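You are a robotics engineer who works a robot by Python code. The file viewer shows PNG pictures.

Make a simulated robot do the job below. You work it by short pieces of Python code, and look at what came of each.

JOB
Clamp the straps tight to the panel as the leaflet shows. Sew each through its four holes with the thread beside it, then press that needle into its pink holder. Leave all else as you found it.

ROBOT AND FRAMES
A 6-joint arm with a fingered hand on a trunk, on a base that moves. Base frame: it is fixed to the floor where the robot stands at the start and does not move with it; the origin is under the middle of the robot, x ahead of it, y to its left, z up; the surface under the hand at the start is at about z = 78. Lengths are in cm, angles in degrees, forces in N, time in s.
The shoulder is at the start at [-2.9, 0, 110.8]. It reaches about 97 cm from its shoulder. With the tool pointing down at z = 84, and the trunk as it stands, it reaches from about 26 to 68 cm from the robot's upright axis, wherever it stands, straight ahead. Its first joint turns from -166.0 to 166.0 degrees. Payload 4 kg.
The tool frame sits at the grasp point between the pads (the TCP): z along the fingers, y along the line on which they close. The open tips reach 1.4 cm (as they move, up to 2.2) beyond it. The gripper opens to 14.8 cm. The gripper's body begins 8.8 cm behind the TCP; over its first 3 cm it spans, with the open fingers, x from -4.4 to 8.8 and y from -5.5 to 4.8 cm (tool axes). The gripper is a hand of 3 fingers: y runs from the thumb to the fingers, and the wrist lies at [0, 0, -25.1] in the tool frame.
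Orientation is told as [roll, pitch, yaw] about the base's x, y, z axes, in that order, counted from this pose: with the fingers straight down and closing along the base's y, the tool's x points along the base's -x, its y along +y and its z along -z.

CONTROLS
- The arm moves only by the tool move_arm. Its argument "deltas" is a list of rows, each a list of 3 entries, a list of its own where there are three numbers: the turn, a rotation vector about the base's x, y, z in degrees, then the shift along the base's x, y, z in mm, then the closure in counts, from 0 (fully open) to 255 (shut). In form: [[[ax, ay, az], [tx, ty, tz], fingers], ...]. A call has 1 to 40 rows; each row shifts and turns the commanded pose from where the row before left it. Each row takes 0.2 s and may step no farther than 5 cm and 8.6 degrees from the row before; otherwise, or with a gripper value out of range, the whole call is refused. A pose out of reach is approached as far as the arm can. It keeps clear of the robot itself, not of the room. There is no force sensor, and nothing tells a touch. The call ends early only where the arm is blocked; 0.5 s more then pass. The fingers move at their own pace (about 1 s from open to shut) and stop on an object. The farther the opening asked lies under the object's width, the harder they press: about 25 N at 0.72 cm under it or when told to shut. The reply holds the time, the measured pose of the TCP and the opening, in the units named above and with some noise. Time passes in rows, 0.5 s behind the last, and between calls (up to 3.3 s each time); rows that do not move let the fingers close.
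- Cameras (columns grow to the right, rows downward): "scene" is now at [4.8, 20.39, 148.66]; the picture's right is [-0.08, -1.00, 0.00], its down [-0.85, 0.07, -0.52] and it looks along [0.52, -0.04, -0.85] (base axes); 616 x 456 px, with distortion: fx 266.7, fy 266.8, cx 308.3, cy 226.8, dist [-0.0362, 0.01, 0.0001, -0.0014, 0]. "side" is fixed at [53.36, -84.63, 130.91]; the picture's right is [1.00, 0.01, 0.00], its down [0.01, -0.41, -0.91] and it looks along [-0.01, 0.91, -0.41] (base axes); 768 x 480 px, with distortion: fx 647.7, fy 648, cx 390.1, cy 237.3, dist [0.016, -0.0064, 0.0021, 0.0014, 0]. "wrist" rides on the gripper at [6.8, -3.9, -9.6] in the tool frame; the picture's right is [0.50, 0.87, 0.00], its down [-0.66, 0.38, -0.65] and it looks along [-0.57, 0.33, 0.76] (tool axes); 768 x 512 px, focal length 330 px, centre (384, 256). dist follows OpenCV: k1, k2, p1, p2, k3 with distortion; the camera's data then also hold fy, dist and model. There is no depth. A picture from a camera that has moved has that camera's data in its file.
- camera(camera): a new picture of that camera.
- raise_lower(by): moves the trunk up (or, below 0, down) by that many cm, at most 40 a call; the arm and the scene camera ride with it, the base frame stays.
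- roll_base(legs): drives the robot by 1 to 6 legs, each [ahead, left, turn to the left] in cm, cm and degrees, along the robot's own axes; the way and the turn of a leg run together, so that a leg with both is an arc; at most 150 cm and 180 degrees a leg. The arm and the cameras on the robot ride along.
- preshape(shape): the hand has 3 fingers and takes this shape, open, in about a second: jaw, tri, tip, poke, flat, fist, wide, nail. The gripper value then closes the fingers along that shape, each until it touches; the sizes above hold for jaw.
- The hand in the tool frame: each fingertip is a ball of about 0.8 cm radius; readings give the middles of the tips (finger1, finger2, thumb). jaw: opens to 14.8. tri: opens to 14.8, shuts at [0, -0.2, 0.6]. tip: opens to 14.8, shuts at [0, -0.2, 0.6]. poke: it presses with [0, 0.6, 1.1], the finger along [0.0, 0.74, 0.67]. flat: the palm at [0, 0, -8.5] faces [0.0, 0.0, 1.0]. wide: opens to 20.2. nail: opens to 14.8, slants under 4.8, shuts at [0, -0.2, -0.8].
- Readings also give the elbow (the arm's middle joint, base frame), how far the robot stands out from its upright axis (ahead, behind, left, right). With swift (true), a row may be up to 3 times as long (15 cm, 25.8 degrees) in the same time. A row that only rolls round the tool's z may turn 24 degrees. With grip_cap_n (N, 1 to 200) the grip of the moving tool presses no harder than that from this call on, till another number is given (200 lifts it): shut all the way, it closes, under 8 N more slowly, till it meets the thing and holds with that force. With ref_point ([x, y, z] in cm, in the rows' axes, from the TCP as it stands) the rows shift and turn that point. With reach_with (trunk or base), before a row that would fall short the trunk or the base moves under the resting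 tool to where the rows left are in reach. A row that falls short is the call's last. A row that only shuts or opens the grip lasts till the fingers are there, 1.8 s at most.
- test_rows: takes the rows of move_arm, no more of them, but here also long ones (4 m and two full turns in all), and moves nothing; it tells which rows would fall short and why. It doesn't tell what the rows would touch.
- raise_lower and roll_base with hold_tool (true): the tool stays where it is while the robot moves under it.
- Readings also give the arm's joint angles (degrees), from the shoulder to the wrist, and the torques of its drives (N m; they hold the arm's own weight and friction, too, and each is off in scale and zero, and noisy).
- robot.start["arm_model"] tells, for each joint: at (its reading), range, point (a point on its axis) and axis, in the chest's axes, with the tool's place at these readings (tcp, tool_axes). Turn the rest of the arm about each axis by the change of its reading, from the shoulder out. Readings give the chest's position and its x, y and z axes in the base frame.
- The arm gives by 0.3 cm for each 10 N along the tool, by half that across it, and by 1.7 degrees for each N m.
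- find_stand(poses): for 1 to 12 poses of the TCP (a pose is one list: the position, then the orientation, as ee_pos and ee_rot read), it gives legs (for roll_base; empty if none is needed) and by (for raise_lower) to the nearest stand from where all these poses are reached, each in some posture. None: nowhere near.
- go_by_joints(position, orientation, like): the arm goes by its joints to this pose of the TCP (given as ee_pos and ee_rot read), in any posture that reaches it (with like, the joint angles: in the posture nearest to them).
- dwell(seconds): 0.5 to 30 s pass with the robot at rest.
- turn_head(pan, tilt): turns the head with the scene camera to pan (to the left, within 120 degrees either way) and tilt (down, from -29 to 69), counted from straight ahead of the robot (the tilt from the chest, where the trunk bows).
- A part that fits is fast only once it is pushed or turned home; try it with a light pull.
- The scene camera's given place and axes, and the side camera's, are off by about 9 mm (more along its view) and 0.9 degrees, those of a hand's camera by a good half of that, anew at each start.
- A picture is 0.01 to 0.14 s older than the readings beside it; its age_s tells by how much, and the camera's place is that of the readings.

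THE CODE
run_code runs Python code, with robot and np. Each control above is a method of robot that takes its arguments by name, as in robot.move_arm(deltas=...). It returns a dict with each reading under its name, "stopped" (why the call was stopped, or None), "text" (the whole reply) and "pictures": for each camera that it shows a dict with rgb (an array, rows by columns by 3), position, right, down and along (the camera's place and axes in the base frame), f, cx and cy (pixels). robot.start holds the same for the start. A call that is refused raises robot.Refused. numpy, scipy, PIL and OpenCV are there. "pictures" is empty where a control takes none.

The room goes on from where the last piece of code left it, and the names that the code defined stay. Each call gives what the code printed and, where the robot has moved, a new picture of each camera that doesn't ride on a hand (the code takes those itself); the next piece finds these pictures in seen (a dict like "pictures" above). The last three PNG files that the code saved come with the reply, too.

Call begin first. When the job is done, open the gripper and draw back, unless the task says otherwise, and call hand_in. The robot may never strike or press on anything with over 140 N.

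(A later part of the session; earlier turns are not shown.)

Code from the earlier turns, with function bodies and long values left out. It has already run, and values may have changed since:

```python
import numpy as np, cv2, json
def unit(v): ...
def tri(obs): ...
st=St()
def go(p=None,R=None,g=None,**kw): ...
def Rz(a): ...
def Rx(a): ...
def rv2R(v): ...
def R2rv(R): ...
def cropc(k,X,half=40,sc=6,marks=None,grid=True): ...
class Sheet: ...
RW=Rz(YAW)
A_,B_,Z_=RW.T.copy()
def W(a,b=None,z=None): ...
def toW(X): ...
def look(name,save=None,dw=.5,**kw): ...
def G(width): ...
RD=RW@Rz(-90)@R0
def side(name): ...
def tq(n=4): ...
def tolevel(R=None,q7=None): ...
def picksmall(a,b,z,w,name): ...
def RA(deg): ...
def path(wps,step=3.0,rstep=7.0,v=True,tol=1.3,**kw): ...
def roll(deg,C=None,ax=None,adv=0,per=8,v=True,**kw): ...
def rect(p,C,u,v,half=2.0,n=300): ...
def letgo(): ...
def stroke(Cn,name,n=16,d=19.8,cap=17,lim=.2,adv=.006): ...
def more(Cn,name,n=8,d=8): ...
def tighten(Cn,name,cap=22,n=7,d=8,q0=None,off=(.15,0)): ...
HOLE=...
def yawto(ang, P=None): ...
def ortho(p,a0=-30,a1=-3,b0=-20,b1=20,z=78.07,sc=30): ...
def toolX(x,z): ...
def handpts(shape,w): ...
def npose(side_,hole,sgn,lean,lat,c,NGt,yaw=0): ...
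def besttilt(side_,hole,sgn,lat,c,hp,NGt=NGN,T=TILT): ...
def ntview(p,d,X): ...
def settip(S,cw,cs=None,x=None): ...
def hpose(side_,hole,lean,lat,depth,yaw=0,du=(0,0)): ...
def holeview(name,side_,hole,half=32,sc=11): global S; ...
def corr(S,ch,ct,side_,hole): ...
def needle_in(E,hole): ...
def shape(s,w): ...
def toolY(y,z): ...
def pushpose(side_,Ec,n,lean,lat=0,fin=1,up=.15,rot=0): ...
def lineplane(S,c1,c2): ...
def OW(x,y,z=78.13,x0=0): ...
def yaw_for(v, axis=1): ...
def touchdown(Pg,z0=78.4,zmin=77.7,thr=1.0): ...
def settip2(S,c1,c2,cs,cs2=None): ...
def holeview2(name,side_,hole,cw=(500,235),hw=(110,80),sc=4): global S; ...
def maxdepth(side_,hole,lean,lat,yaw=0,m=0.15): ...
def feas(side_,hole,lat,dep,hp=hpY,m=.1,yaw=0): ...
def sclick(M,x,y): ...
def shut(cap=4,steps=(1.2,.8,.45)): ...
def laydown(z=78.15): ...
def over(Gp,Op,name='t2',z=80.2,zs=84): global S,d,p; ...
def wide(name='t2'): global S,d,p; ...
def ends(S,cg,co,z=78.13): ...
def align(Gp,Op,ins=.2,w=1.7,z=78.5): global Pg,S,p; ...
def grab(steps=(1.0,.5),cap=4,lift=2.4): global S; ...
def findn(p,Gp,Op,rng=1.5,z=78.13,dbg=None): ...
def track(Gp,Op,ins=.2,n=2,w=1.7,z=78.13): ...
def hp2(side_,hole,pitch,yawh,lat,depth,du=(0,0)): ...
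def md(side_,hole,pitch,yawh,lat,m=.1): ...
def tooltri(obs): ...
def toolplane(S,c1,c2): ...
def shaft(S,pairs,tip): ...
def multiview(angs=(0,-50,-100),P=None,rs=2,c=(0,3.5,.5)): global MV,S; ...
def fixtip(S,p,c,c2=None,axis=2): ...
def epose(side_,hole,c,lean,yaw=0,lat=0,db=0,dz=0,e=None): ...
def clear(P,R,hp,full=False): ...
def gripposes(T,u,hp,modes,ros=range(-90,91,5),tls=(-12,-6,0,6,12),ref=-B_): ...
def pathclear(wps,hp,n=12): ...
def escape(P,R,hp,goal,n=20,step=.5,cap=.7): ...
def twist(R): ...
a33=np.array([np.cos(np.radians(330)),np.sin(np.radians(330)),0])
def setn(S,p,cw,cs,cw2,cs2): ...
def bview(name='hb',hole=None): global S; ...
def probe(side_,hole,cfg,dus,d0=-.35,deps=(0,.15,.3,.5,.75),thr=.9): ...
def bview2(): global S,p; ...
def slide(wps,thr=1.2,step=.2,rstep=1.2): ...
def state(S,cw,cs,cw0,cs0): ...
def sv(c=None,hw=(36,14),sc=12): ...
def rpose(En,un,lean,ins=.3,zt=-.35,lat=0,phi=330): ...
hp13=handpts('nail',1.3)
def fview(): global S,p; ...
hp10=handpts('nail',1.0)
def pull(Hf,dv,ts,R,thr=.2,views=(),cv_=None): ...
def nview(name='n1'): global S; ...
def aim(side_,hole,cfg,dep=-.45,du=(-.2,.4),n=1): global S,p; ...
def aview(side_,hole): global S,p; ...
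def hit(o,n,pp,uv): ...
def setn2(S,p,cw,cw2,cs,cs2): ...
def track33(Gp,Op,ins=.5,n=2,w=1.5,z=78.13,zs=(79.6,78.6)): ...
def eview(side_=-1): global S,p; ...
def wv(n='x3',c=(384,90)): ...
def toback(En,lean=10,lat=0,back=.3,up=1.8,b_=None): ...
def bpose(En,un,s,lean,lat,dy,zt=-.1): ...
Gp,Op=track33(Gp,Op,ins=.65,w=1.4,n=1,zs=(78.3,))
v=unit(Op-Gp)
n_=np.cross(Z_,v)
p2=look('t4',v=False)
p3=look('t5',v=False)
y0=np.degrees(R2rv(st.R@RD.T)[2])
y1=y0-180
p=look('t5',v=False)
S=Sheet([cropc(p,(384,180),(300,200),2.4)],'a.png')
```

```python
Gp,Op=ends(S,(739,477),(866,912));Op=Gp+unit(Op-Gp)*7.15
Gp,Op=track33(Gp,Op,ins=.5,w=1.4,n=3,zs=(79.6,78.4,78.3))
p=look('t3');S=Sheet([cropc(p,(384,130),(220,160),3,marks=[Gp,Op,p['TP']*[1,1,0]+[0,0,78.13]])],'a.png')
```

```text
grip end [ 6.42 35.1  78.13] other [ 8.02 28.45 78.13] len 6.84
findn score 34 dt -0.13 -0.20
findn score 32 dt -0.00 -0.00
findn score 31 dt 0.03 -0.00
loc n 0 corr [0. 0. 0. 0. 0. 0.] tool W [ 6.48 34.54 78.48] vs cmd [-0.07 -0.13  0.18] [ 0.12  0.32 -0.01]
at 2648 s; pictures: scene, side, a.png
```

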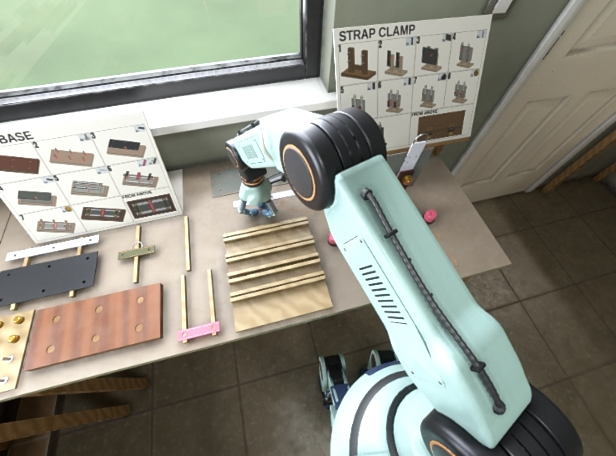

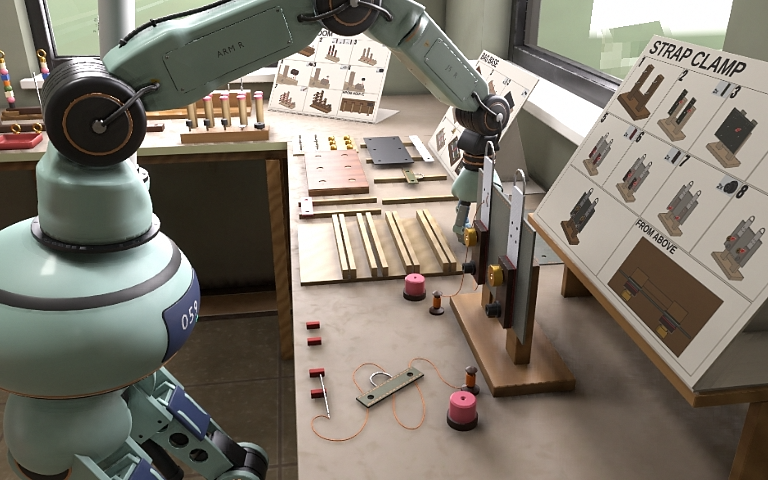

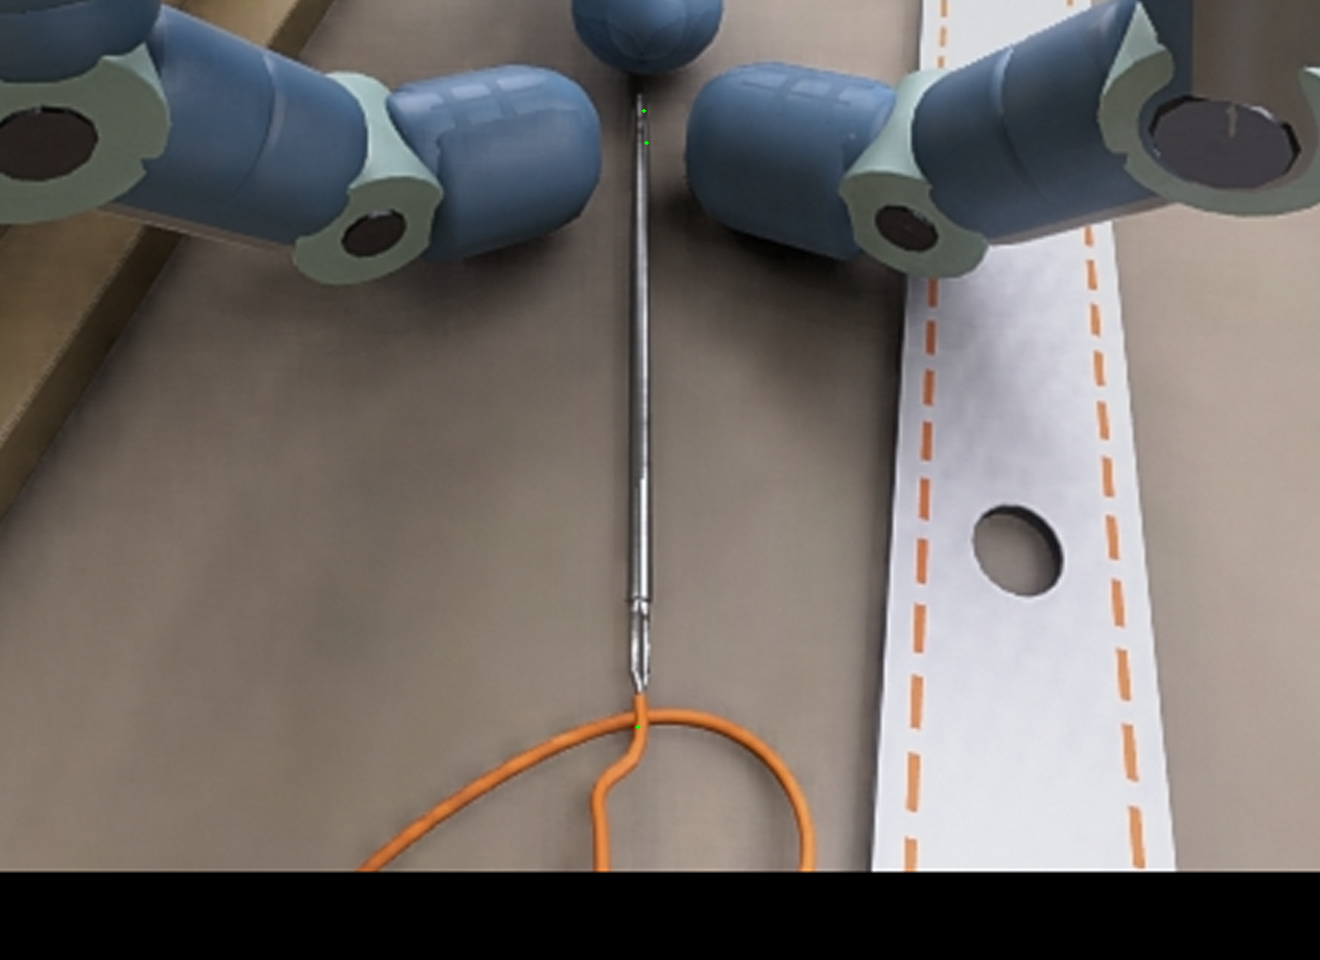

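```python
v=unit(Op-Gp);n_=np.cross(Z_,v)
touchdown(st.p-v*.2-n_*.05,z0=78.05,zmin=77.4);shut(5,())
go(st.p+Z_*1.0,step=.4,v=False);p2=look('t4',v=False)
go(st.p+Z_*4,step=.6,v=False);p3=look('t5',v=False);print(st.last['fingertips'])
S=Sheet([cropc(p2,(384,130),(146.67,146.67),2.4),cropc(p3,(384,130),(146.67,146.67),2.4)],'a.png',2)
```

```text
down at 77.7 77.95 [-0.07  1.4   0.01  1.75  0.03  0.16  0.01] [[1.34, 0.79, -0.81], [-1.35, 0.8, -0.77], [0.03, -1.53, -0.8]]
0.03 [[0.78, 0.52, -0.83], [-0.68, 0.44, -0.84], [-0.03, -0.81, -0.78]]
[[0.72, 0.43, -0.74], [-0.72, 0.36, -0.68], [-0.01, -0.71, -0.66]]
at 2662 s; pictures: scene, side, a.png
```

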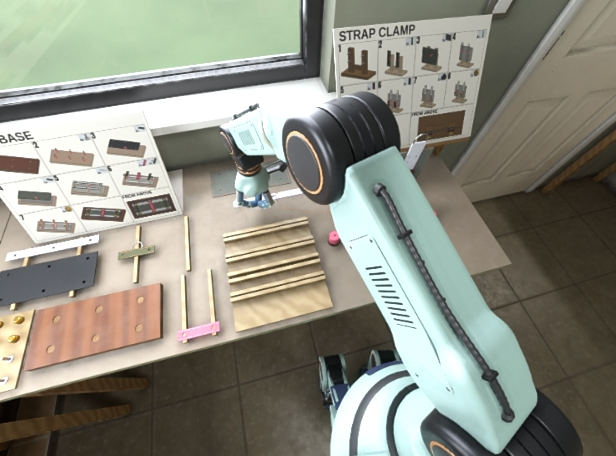

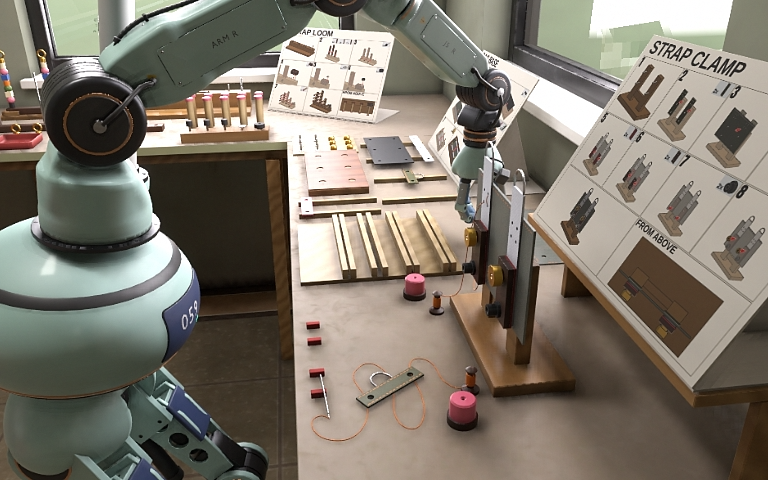

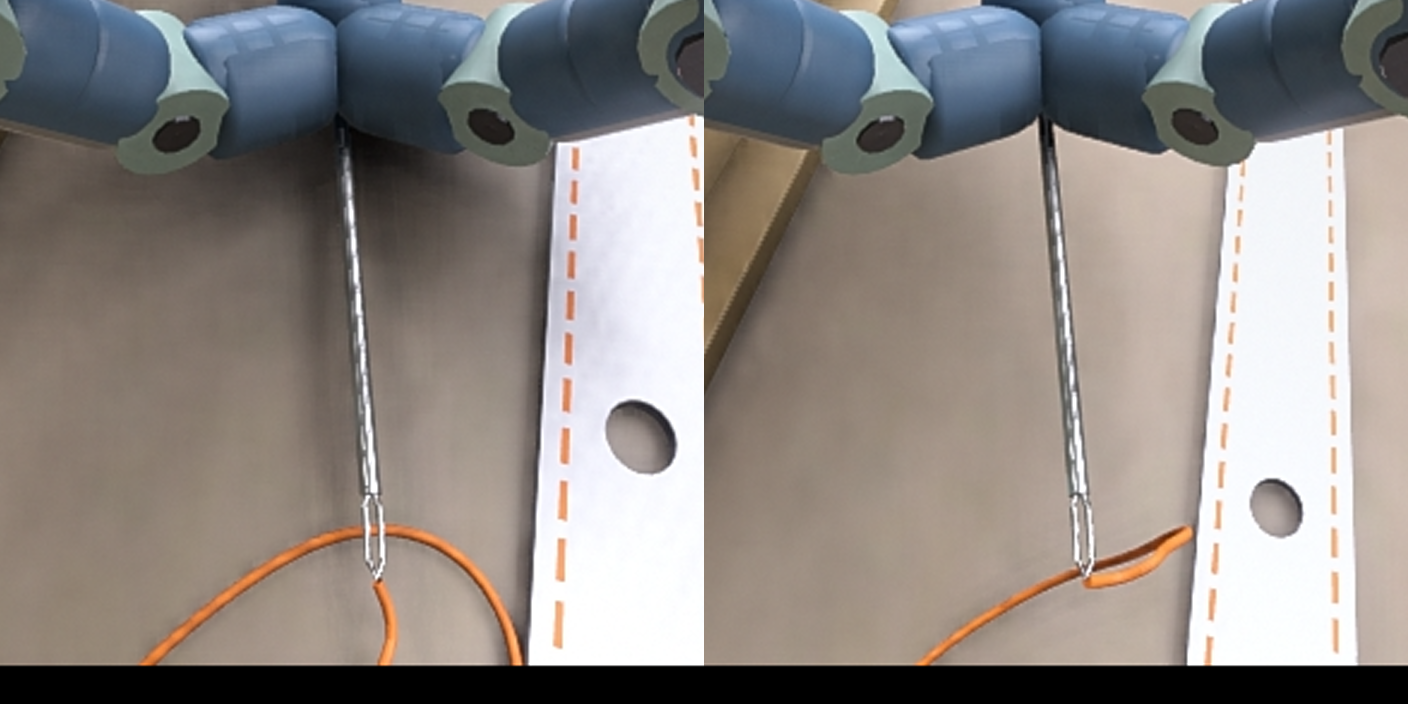

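```python
y0=np.degrees(R2rv(st.R@RD.T)[2]);h=HOLE['L']['uo']
st.nt=rv2R(np.array([0,0,np.radians(-5)]))@a33*6.95+[0,0,.1];st.ng=-a33*.2+[0,0,.1]
wp=[(W(6,33,98),Rz(150)@RD),(W(6.5,24,102),Rz(120)@RD),(W(8,15,104),Rz(85)@RD),(W(8.6,8,104.5),rv2R(B_*np.radians(-4))@Rz(56)@RD)]
pc=pathclear(wp,hp10);print(pc,[toW(P+R@st.nt) for P,R in wp])
if min(pc[1:])>.3: path(wp,step=.9,rstep=2.5,v=False)
p=nview();print(st.last['fingertips'])
```

```text
[np.float64(4.65), np.float64(9.36), np.float64(5.13), np.float64(1.24)] [array([ 6.61, 26.08, 97.9 ]), array([  3.56,  17.7 , 101.9 ]), array([  1.98,  11.52, 103.9 ]), array([  1.67,   7.88, 103.92])]
loc n 12 corr [ 0.01 -0.01 -0.01  0.03  0.    0.02] tool W [  8.59   7.88 104.55] vs cmd [-0.01 -0.12  0.05] [ 0.34 -0.11  0.05]
[[0.72, 0.43, -0.74], [-0.72, 0.36, -0.68], [-0.01, -0.71, -0.66]]
at 2675 s; pictures: scene, side, a.png
```

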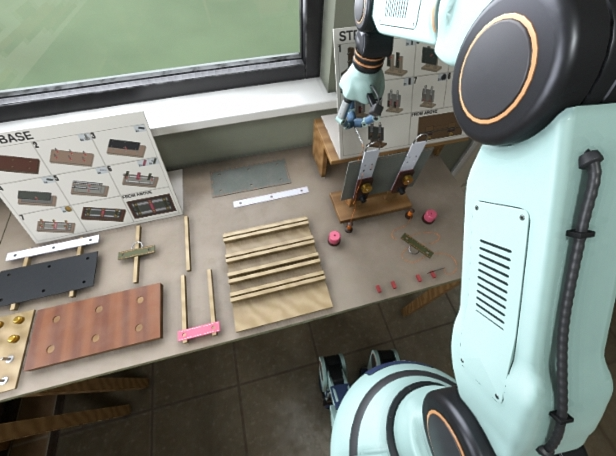

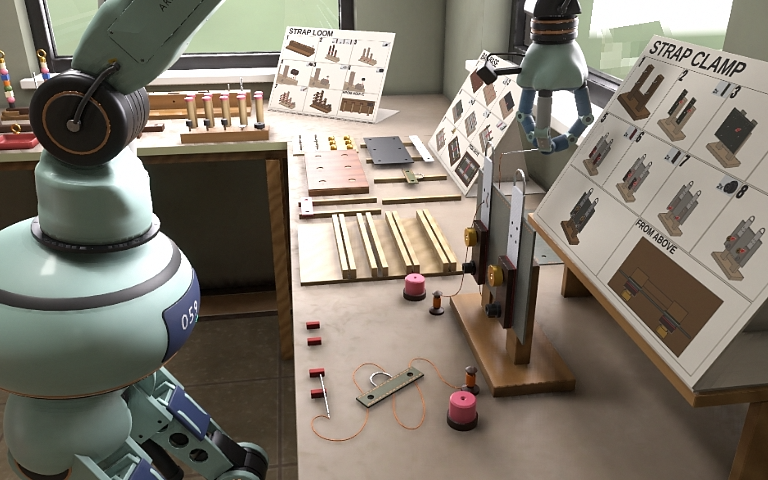

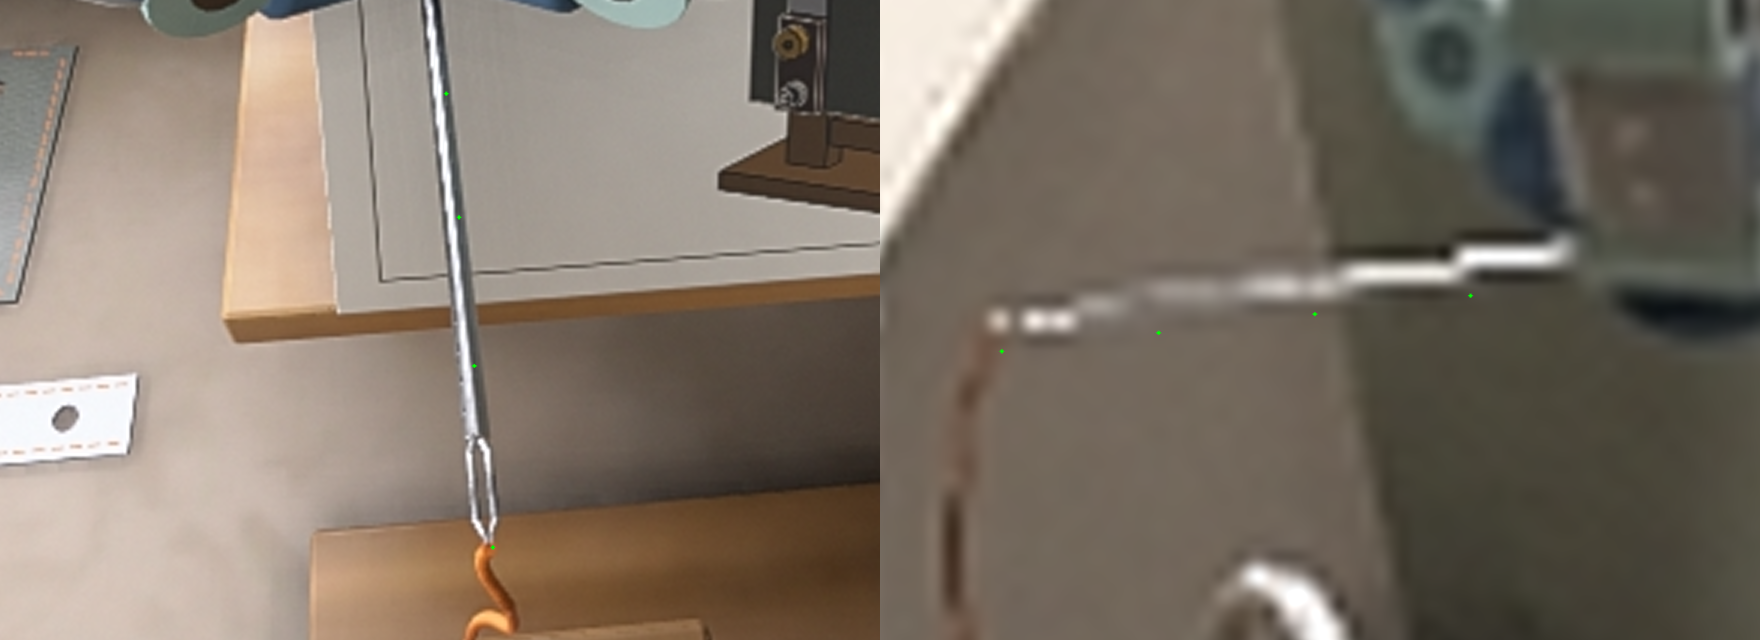

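```python
setn2(S,p,(486,550),(430,10),(1000,320),(1510,256))
f_=lambda x:tuple(float(round(x[i],1)) for i in (0,3))
for cf in ((0,0,0),(4,0,0),(7,0,0),(4,6,0),(4,6,10),(2,8,12),(0,8,15)):
    print(cf,[f_(clear(*hp2(1,h,*cf,dep),hp10,True)) for dep in (-.6,-.3,0,.5,1,1.6)])
```

```text
lead [ 5.77 -3.96 -0.16] [  1.6    7.82 104.21] held [-0.07  0.17 -0.2 ] pitch up -0.3 dir -35.2
(0, 0, 0) [(1.2, -0.9), (1.2, -0.8), (1.2, -0.5), (1.3, -0.1), (1.5, 0.3), (1.8, 0.9)]
(4, 0, 0) [(1.2, -0.4), (1.2, -0.1), (1.3, 0.2), (1.5, 0.6), (1.7, 1.0), (1.6, 1.5)]
(7, 0, 0) [(1.2, 0.2), (1.3, 0.5), (1.4, 0.7), (1.7, 1.1), (1.8, 1.5), (1.4, 2.0)]
(4, 6, 0) [(1.1, -0.3), (1.2, -0.1), (1.3, 0.2), (1.4, 0.6), (1.7, 1.0), (1.7, 1.5)]
(4, 6, 10) [(1.7, -0.2), (1.8, -0.0), (1.8, 0.2), (2.0, 0.7), (2.2, 1.1), (2.0, 1.6)]
(2, 8, 12) [(1.8, -0.6), (1.9, -0.3), (1.9, -0.0), (2.0, 0.4), (2.2, 0.8), (2.2, 1.3)]
(0, 8, 15) [(2.1, -0.9), (2.1, -0.6), (2.1, -0.4), (2.2, 0.1), (2.4, 0.5), (2.3, 1.0)]
at 2675 s; pictures: none, as the robot has not moved
```

```python
cfg=(8,0,0)
wp=[hp2(1,(h[0]+.3,h[1]+2),11,0,0,-1.2),hp2(1,h,10,0,0,-.9)];print(pathclear(wp,hp10))
path(wp,step=.5,rstep=2,v=False)
du=aim(1,h,cfg,dep=-.5,du=(.1,-.05),n=1)
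nd=[p['TP']+p['TR']@(st.nt*t+st.ng*(1-t)) for t in (1,.8,.6,.4)];hs=[x for k in HOLE for x in HOLE[k].values()]
S=Sheet([cropc(p,(384,150),(176,128),2.5,marks=[W(-.82,*x) for x in hs]+nd),cropc(side('s'),W(2,*h),(27.5,20),16,marks=[W(-.82,*x) for x in hs]+nd)],'a.png')
```

```text
[np.float64(1.28), np.float64(0.57)]
lead [ 0.65  7.11 99.36] wanted [ 0.59  7.07 99.34] du [ 0.29 -0.01] nloc 7
at 2680 s; pictures: scene, side, a.png
```

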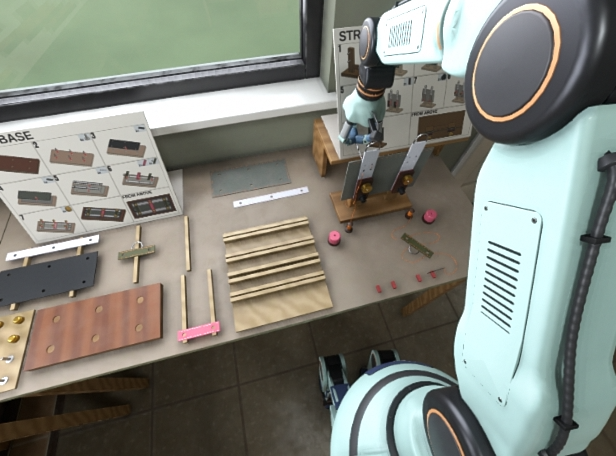

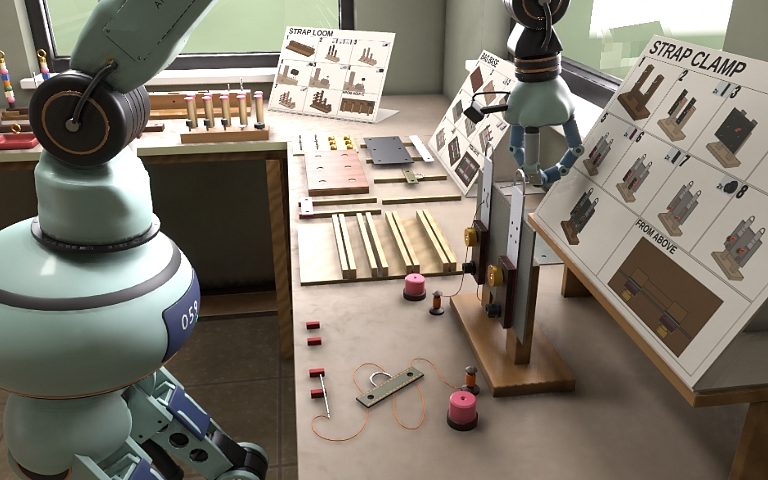

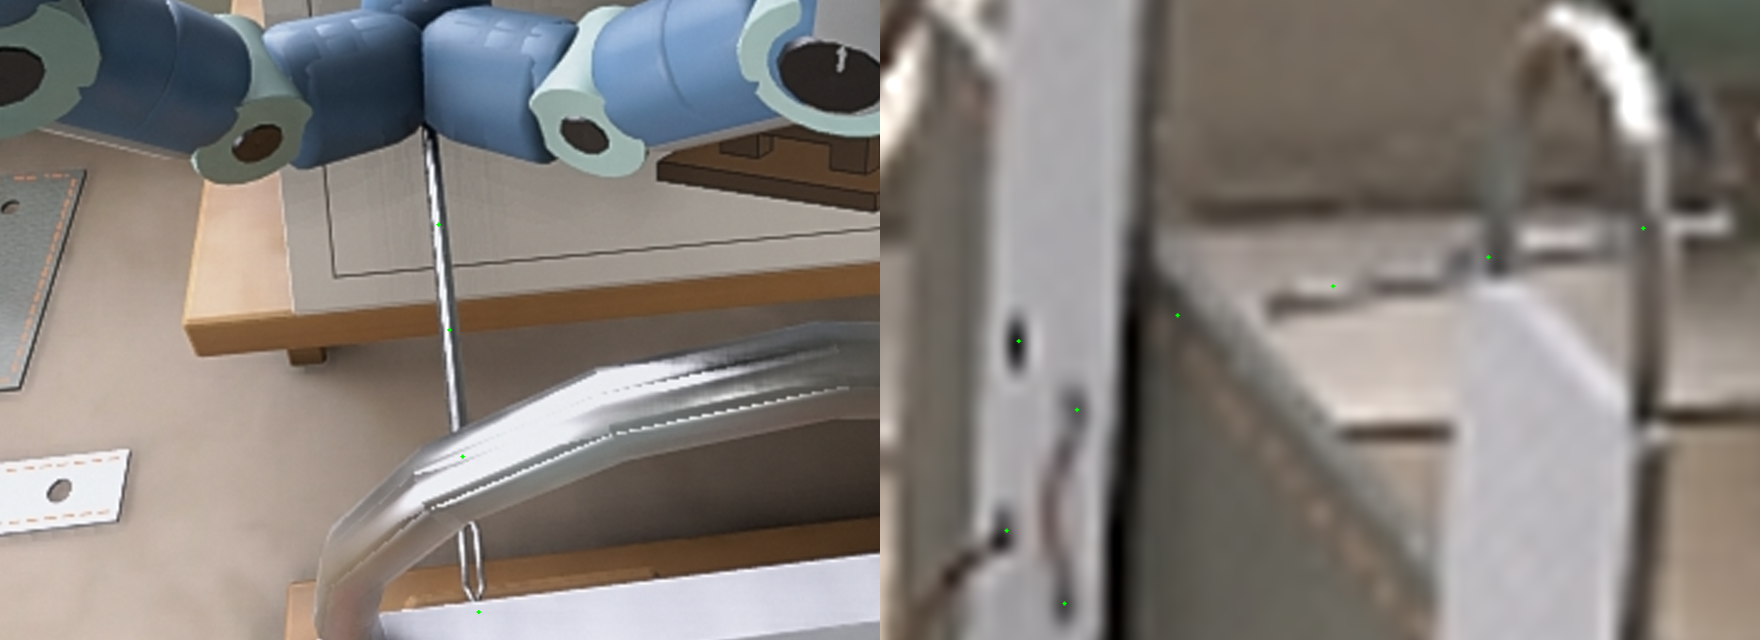

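```python
def probe2(side_,hole,cfg,dus,d0=-.3,deps=(-.05,.1,.2,.3,.4,.55,.7),thr=.8):
    for du in dus:
        go(*hp2(side_,hole,*cfg,d0,du=du),step=.25,v=False);t0=tq(2);ok=True;fs=[]
        for dep in deps:
            go(*hp2(side_,hole,*cfg,dep,du=du),step=.15,v=False);t=np.array(st.last['joint torques'])-t0
            f=np.hypot(t[5],t[4]*.5)/.25;fs.append(round(float(f),1))
            if f>thr: ok=False;break
        print('du',np.round(du,2),'depth',dep,'F',fs,np.round(t,2))
        if ok: return du
        go(*hp2(side_,hole,*cfg,d0,du=du),step=.25,v=False)
    return None
def bv(side_=1):
    global S,p
    p=look('hb',v=False);nd=[p['TP']+p['TR']@(st.nt*t+st.ng*(1-t)) for t in (1,.8,.6,.4)];hs=[x for k in HOLE for x in HOLE[k].values()];print('lead',toW(nd[0]),p['nloc'],st.last['fingertips'])
    S=Sheet([cropc(p,(384,125),(176,128),2.5,marks=[W(-.82 if side_>0 else .1,*x) for x in hs]+nd),cropc(side('s'),W(side_*1.5,*h),(27.5,20),16,marks=[W(-.82,*x) for x in hs]+nd)],'a.png')
res=probe2(1,h,cfg,[(.18,-.02)]);bv()
```

```text
du [ 0.18 -0.02] depth 0.7 F [0.1, 0.2, 0.3, 0.3, 0.3, 0.3, 0.1] [ 0.06  0.17 -0.2   0.19 -0.03 -0.02  0.02]
lead [-0.65  7.02 99.15] 7 [[0.72, 0.43, -0.74], [-0.72, 0.36, -0.68], [-0.01, -0.71, -0.66]]
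at 2687 s; pictures: scene, side, a.png
```

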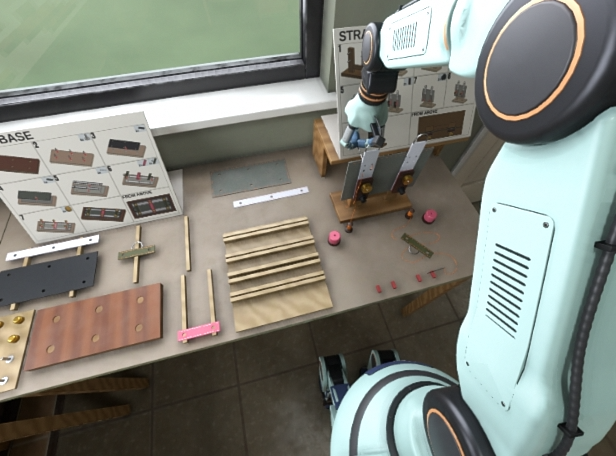

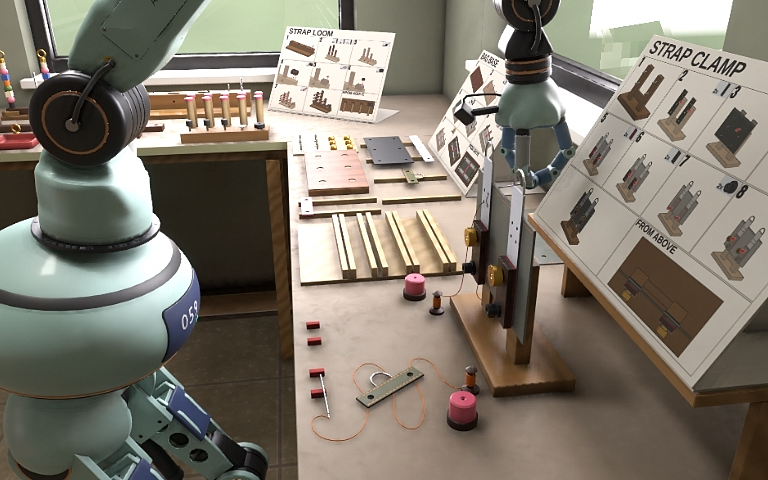

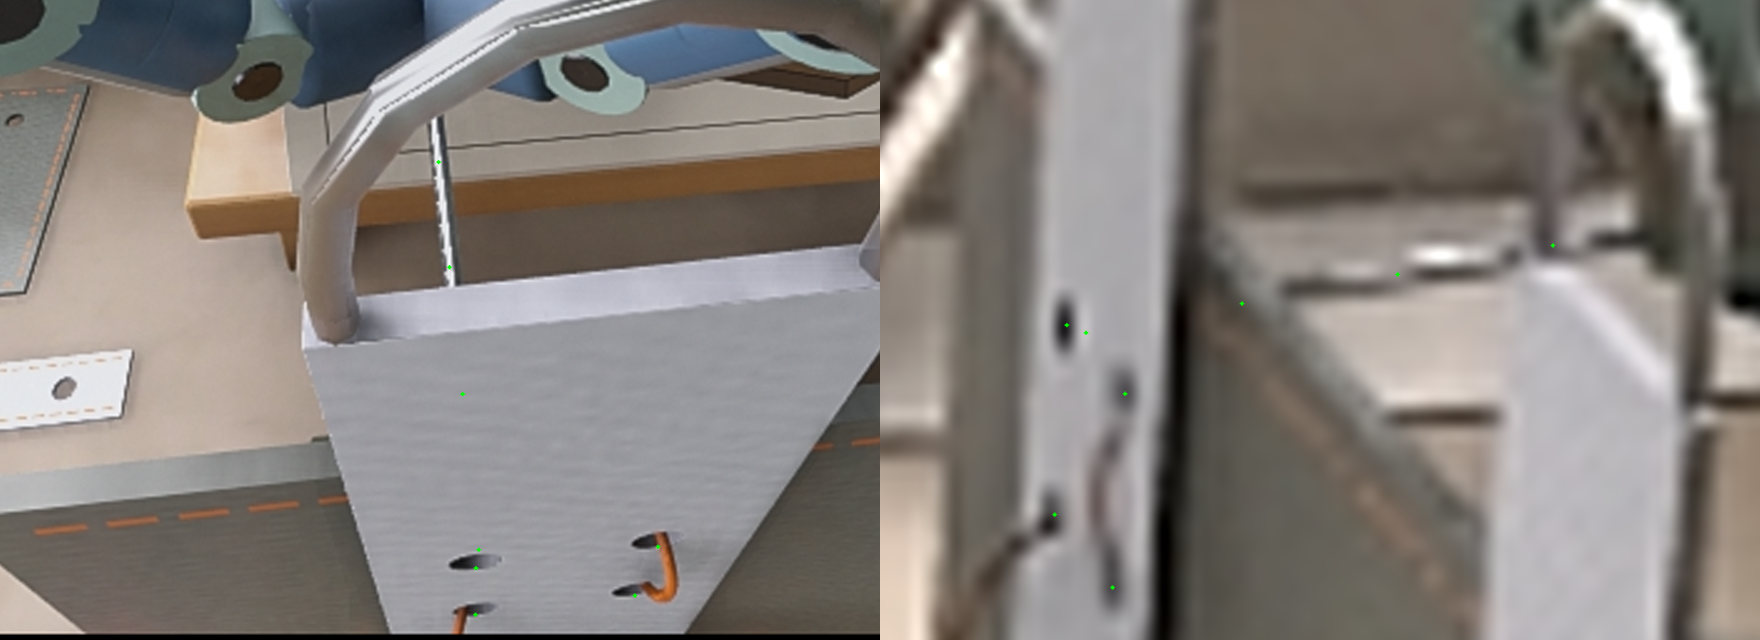

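```python
du=(.18,-.02)
ok=slide([hp2(1,h,5,0,0,.75,du=du),hp2(1,h,3,0,0,1.,du=du),hp2(1,h,2,0,0,1.3,du=du),hp2(1,h,0,0,0,1.7,du=du)],thr=1.0,step=.15,rstep=1)
pin=st.ng+unit(st.nt-st.ng)*.6;print(pin,toW(st.p+st.R@pin))
for yw in (-122,-125,-128): print(yw,np.degrees(np.linalg.norm(R2rv(epose(1,h,5,0,yw,0)[1]@st.R.T))))
for c,lean in ((4.3,2),(3.8,5),(3.2,9),(2.7,13),(2.4,16),(2.3,18)):
    print(c,lean,[f_(clear(*epose(1,h,c,lean,yw,la,0,0,pin),hp10,True)) for yw,la in ((-120,0),(-124,0),(-120,8),(-120,-8))])
bv()
```

```text
F6 [0.4, 0.3, 0.5, 0.6, 0.2, 0.4, 1.0, 0.9]
[ 0.42 -0.18 -0.19] [ 4.95  7.25 99.19]
-122 3.208811408270182
-125 0.3456576995739625
-128 2.818235409833181
4.3 2 [(1.8, 1.2), (1.8, 1.2), (2.0, 1.2), (1.7, 1.2)]
3.8 5 [(1.8, 1.3), (1.6, 1.4), (1.7, 1.3), (1.7, 1.3)]
3.2 9 [(1.3, 1.5), (1.1, 1.5), (1.4, 1.4), (1.3, 1.4)]
2.7 13 [(1.0, 1.5), (0.8, 1.5), (1.0, 1.5), (0.9, 1.5)]
2.4 16 [(0.7, 1.5), (0.6, 1.5), (0.8, 1.5), (0.7, 1.5)]
2.3 18 [(0.7, 1.4), (0.5, 1.4), (0.8, 1.4), (0.7, 1.4)]
lead [-1.58  7.1  99.18] 2 [[0.72, 0.43, -0.74], [-0.67, 0.51, -0.69], [-0.01, -0.71, -0.66]]
at 2694 s; pictures: scene, side, a.png
```

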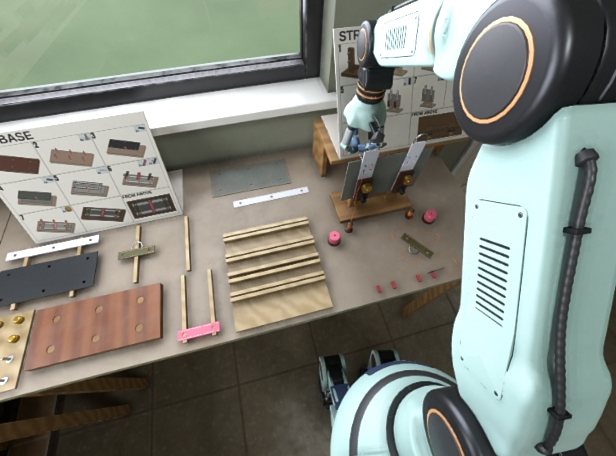

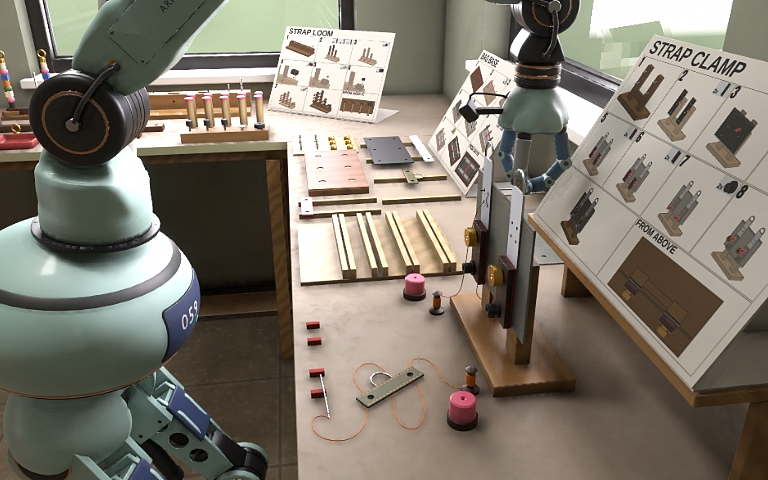

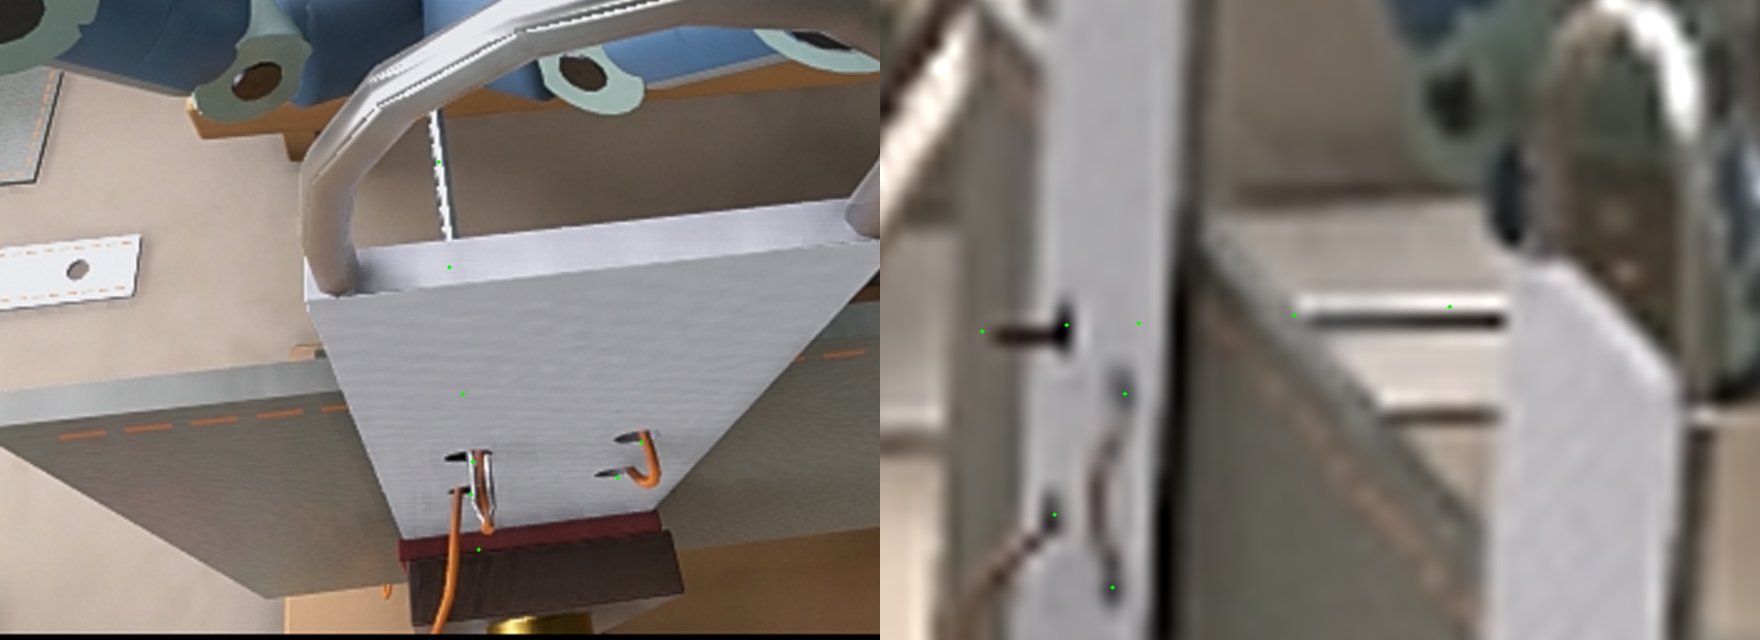

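```python
db,dz=.18,0.
wp=[epose(1,h,4.3,2,-125,0,db,dz,pin),epose(1,h,3.8,4,-124,2,db,dz,pin),epose(1,h,3.2,7,-123,3,db,dz,pin),epose(1,h,2.7,11,-122,4,db,dz,pin),epose(1,h,2.3,15,-121,4,db,dz,pin)]
pc=pathclear(wp,hp10,4);print(pc)
if min(pc)>.3: ok=slide(wp,thr=3.0)
mk2=[W(a_,h[0],h[1]) for a_ in (-4.82,-3.82,-2.82,-1.82,-.82,.1,1.1,2.1,3.1)]
p=look('x2',v=False);d=side('s');print(toW(p['TP']+p['TR']@pin),st.last['fingertips'])
S=Sheet([cropc(p,(384,100),(176,128),2.5,marks=mk2),cropc(d,W(-1.5,*h),(27.5,20),16,marks=mk2)],'a.png')
```

```text
[np.float64(0.94), np.float64(1.24), np.float64(1.16), np.float64(0.83), np.float64(0.61)]
F6 [0.0, 0.2, -0.0, 0.6, 0.8, 0.7, 1.2, 0.9, 1.1, 1.9]
[ 2.39  7.07 99.2 ] [[0.72, 0.43, -0.74], [-0.54, 0.39, -0.77], [-0.01, -0.71, -0.66]]
at 2703 s; pictures: scene, side, a.png
```

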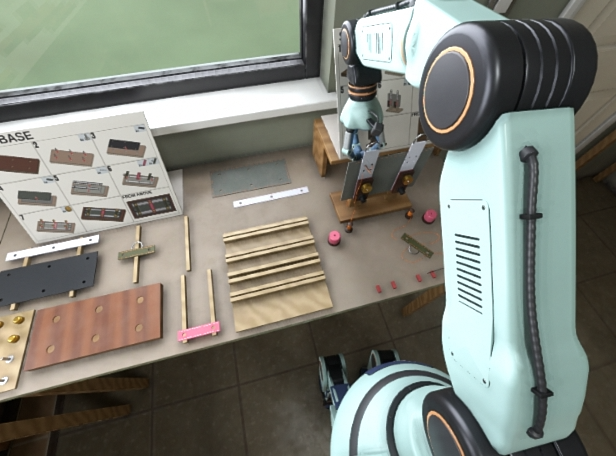

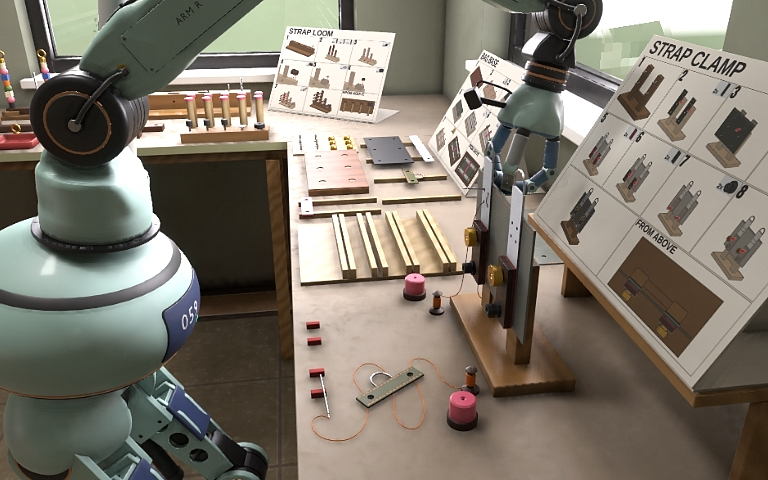

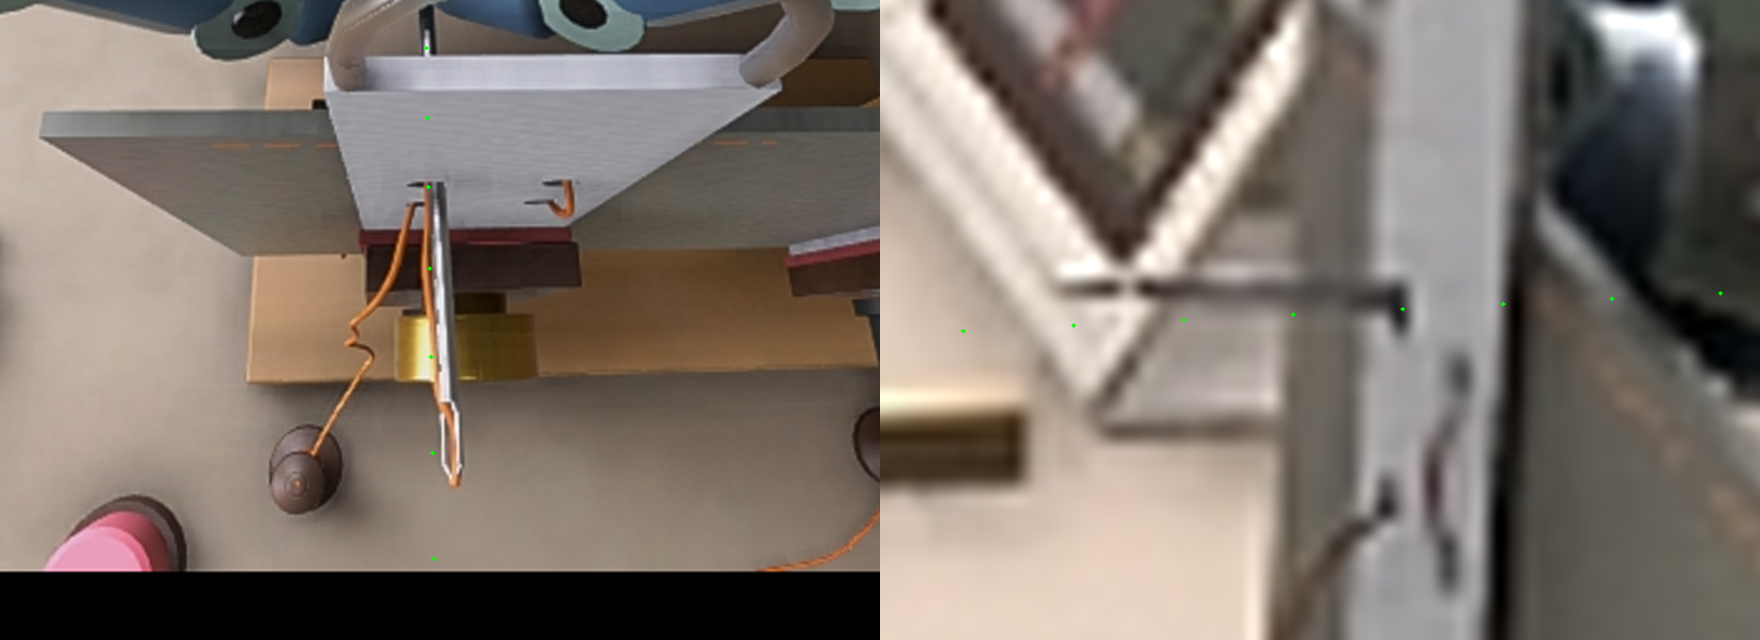

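```python
def tofront(En,lean=8,lat=0,back=1.2,up=1.2):
    b_=toW(st.p)[1];Pq,Rq=rpose(En,A_,lean,ins=.3,zt=-.3,lat=lat)
    wp=[(st.p+A_*1.2+Z_*2.0,st.R),(W(6.5,b_,106),Rz(60)@RD),(W(5,b_,110),Rz(60)@RD),(W(1,b_,110),Rz(0)@RD),(W(-3,b_,110),Rz(-60)@RD),(W(-7,b_,109),Rz(-120)@RD),(Pq-A_*(back+1)+Z_*4,Rq),(Pq-A_*back+Z_*up,Rq)]
    pc=pathclear(wp,hp13)
    if min(pc)<.2: print('NOT MOVED',pc);return
    path(wp,step=3,rstep=8,v=False,tol=2)
En=W(-4.0,h[0]-.1,h[1])
def sv2(): return cropc(side('s'),W(-2,*h),(27.5,14),10,marks=mk2)
go(g=G(.45),v=False);fr=[sv2()]
go(st.p+A_*.6,st.R,G(.9),step=.3,v=False);fr.append(sv2());st.g=G(1.3)
tofront(En)
p=look('hb',v=False);d=side('hbs');print(st.last['t'])
Sheet(fr,'b.png')
S=Sheet([cropc(p,(384,190),(110,80),4,marks=mk2),cropc(d,W(-2.5,*h),(27.5,20),16,marks=mk2)],'a.png',2)
```

```text
2712.7
at 2713 s; pictures: scene, side, b.png, a.png
```

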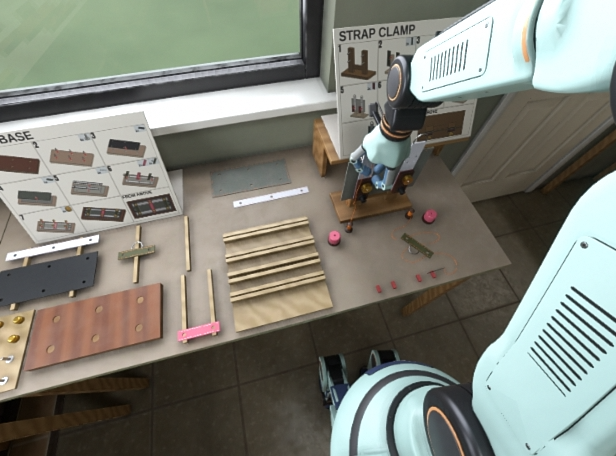

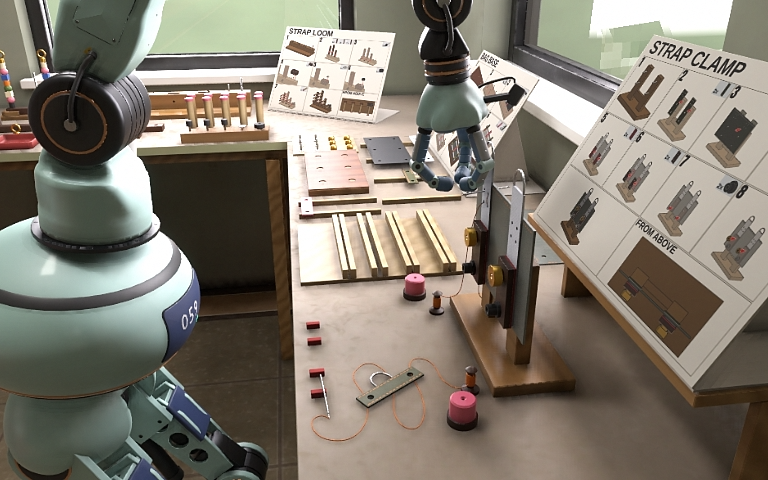

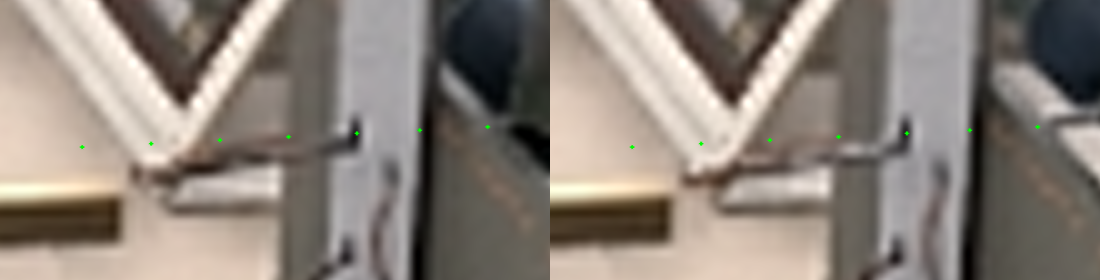

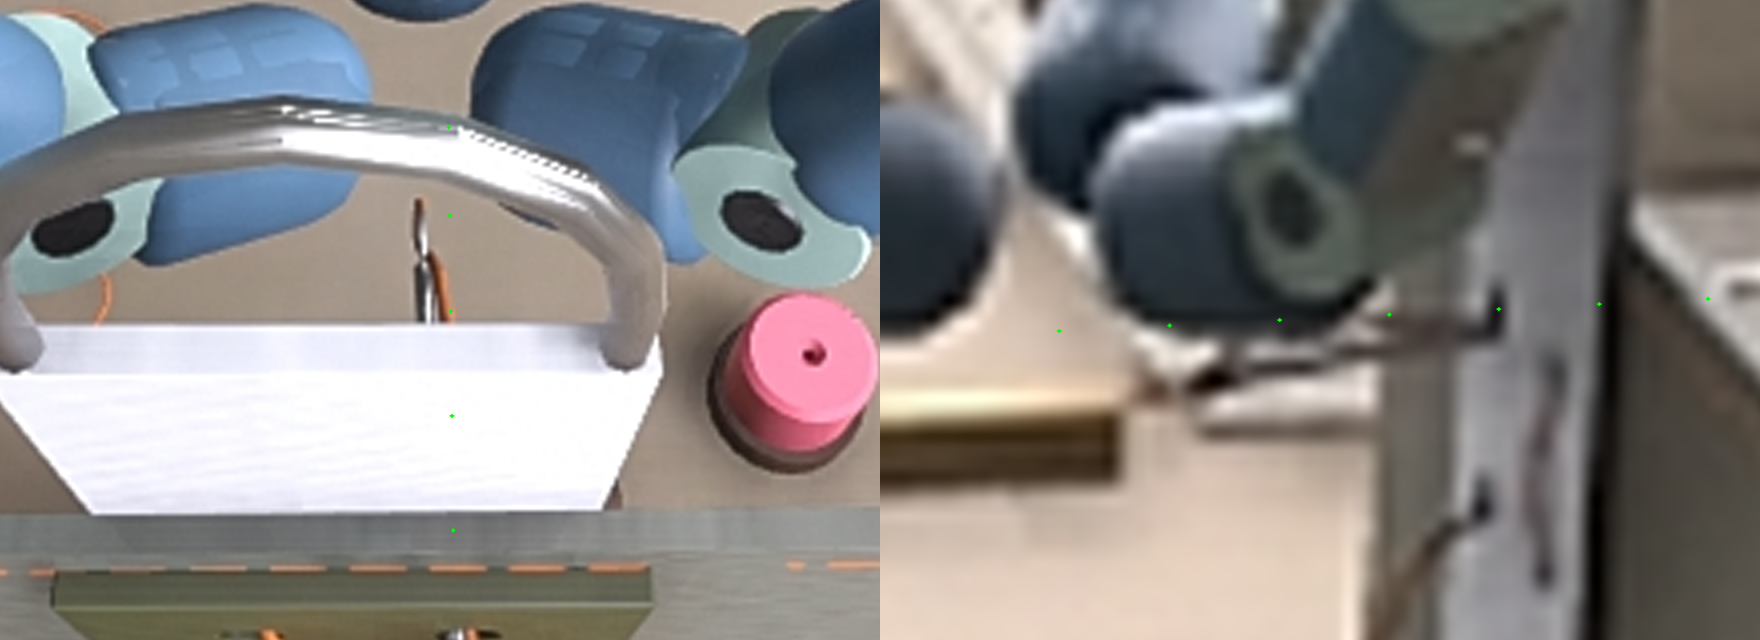

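```python
En,e=tri([S(419,203),S(1135,392)]);print(toW(En),e);un=unit(W(-.36,h[0]-.05,h[1]-.08)-En);print(un@RW)
off=p['TP']-p['cp'];print(off@RW,p['nloc'])
Pq,Rq=rpose(En,un,10,ins=.35,zt=-.25);print(clear(Pq,Rq,hp13,True))
ok=slide([(Pq-off-un*.5+Z_*.6,Rq),(Pq-off,Rq)],thr=1.5,step=.3,rstep=2)
p=look('hb',v=False);d=side('hbs');print('end in tool',p['TR'].T@(En-p['TP']))
S=Sheet([cropc(p,(384,215),(110,80),4,marks=[En,En+un*1]),cropc(d,W(-2.5,*h),(27.5,20),16,marks=[En,En+un*1])],'a.png',2)
```

```text
[-4.19  6.76 98.72] [array([ 0.1, -0.2]), array([-0.1, -0. ])]
[0.99 0.07 0.11]
[ 0.09 -0.16  0.02] 0
(np.float64(0.52), array([ 3.07,  1.77, -1.32,  0.8 ]), array([ -0.83,  -0.5 ,   4.25,   8.05,  85.  , 104.  ]), np.float64(10.72), array([  7.3,  -4.3, -10.8,   2. ]))
F6 [-0.7, -0.7, -0.6, -0.1]
end in tool [-0.3   0.27 -0.22]
at 2722 s; pictures: scene, side, a.png
```

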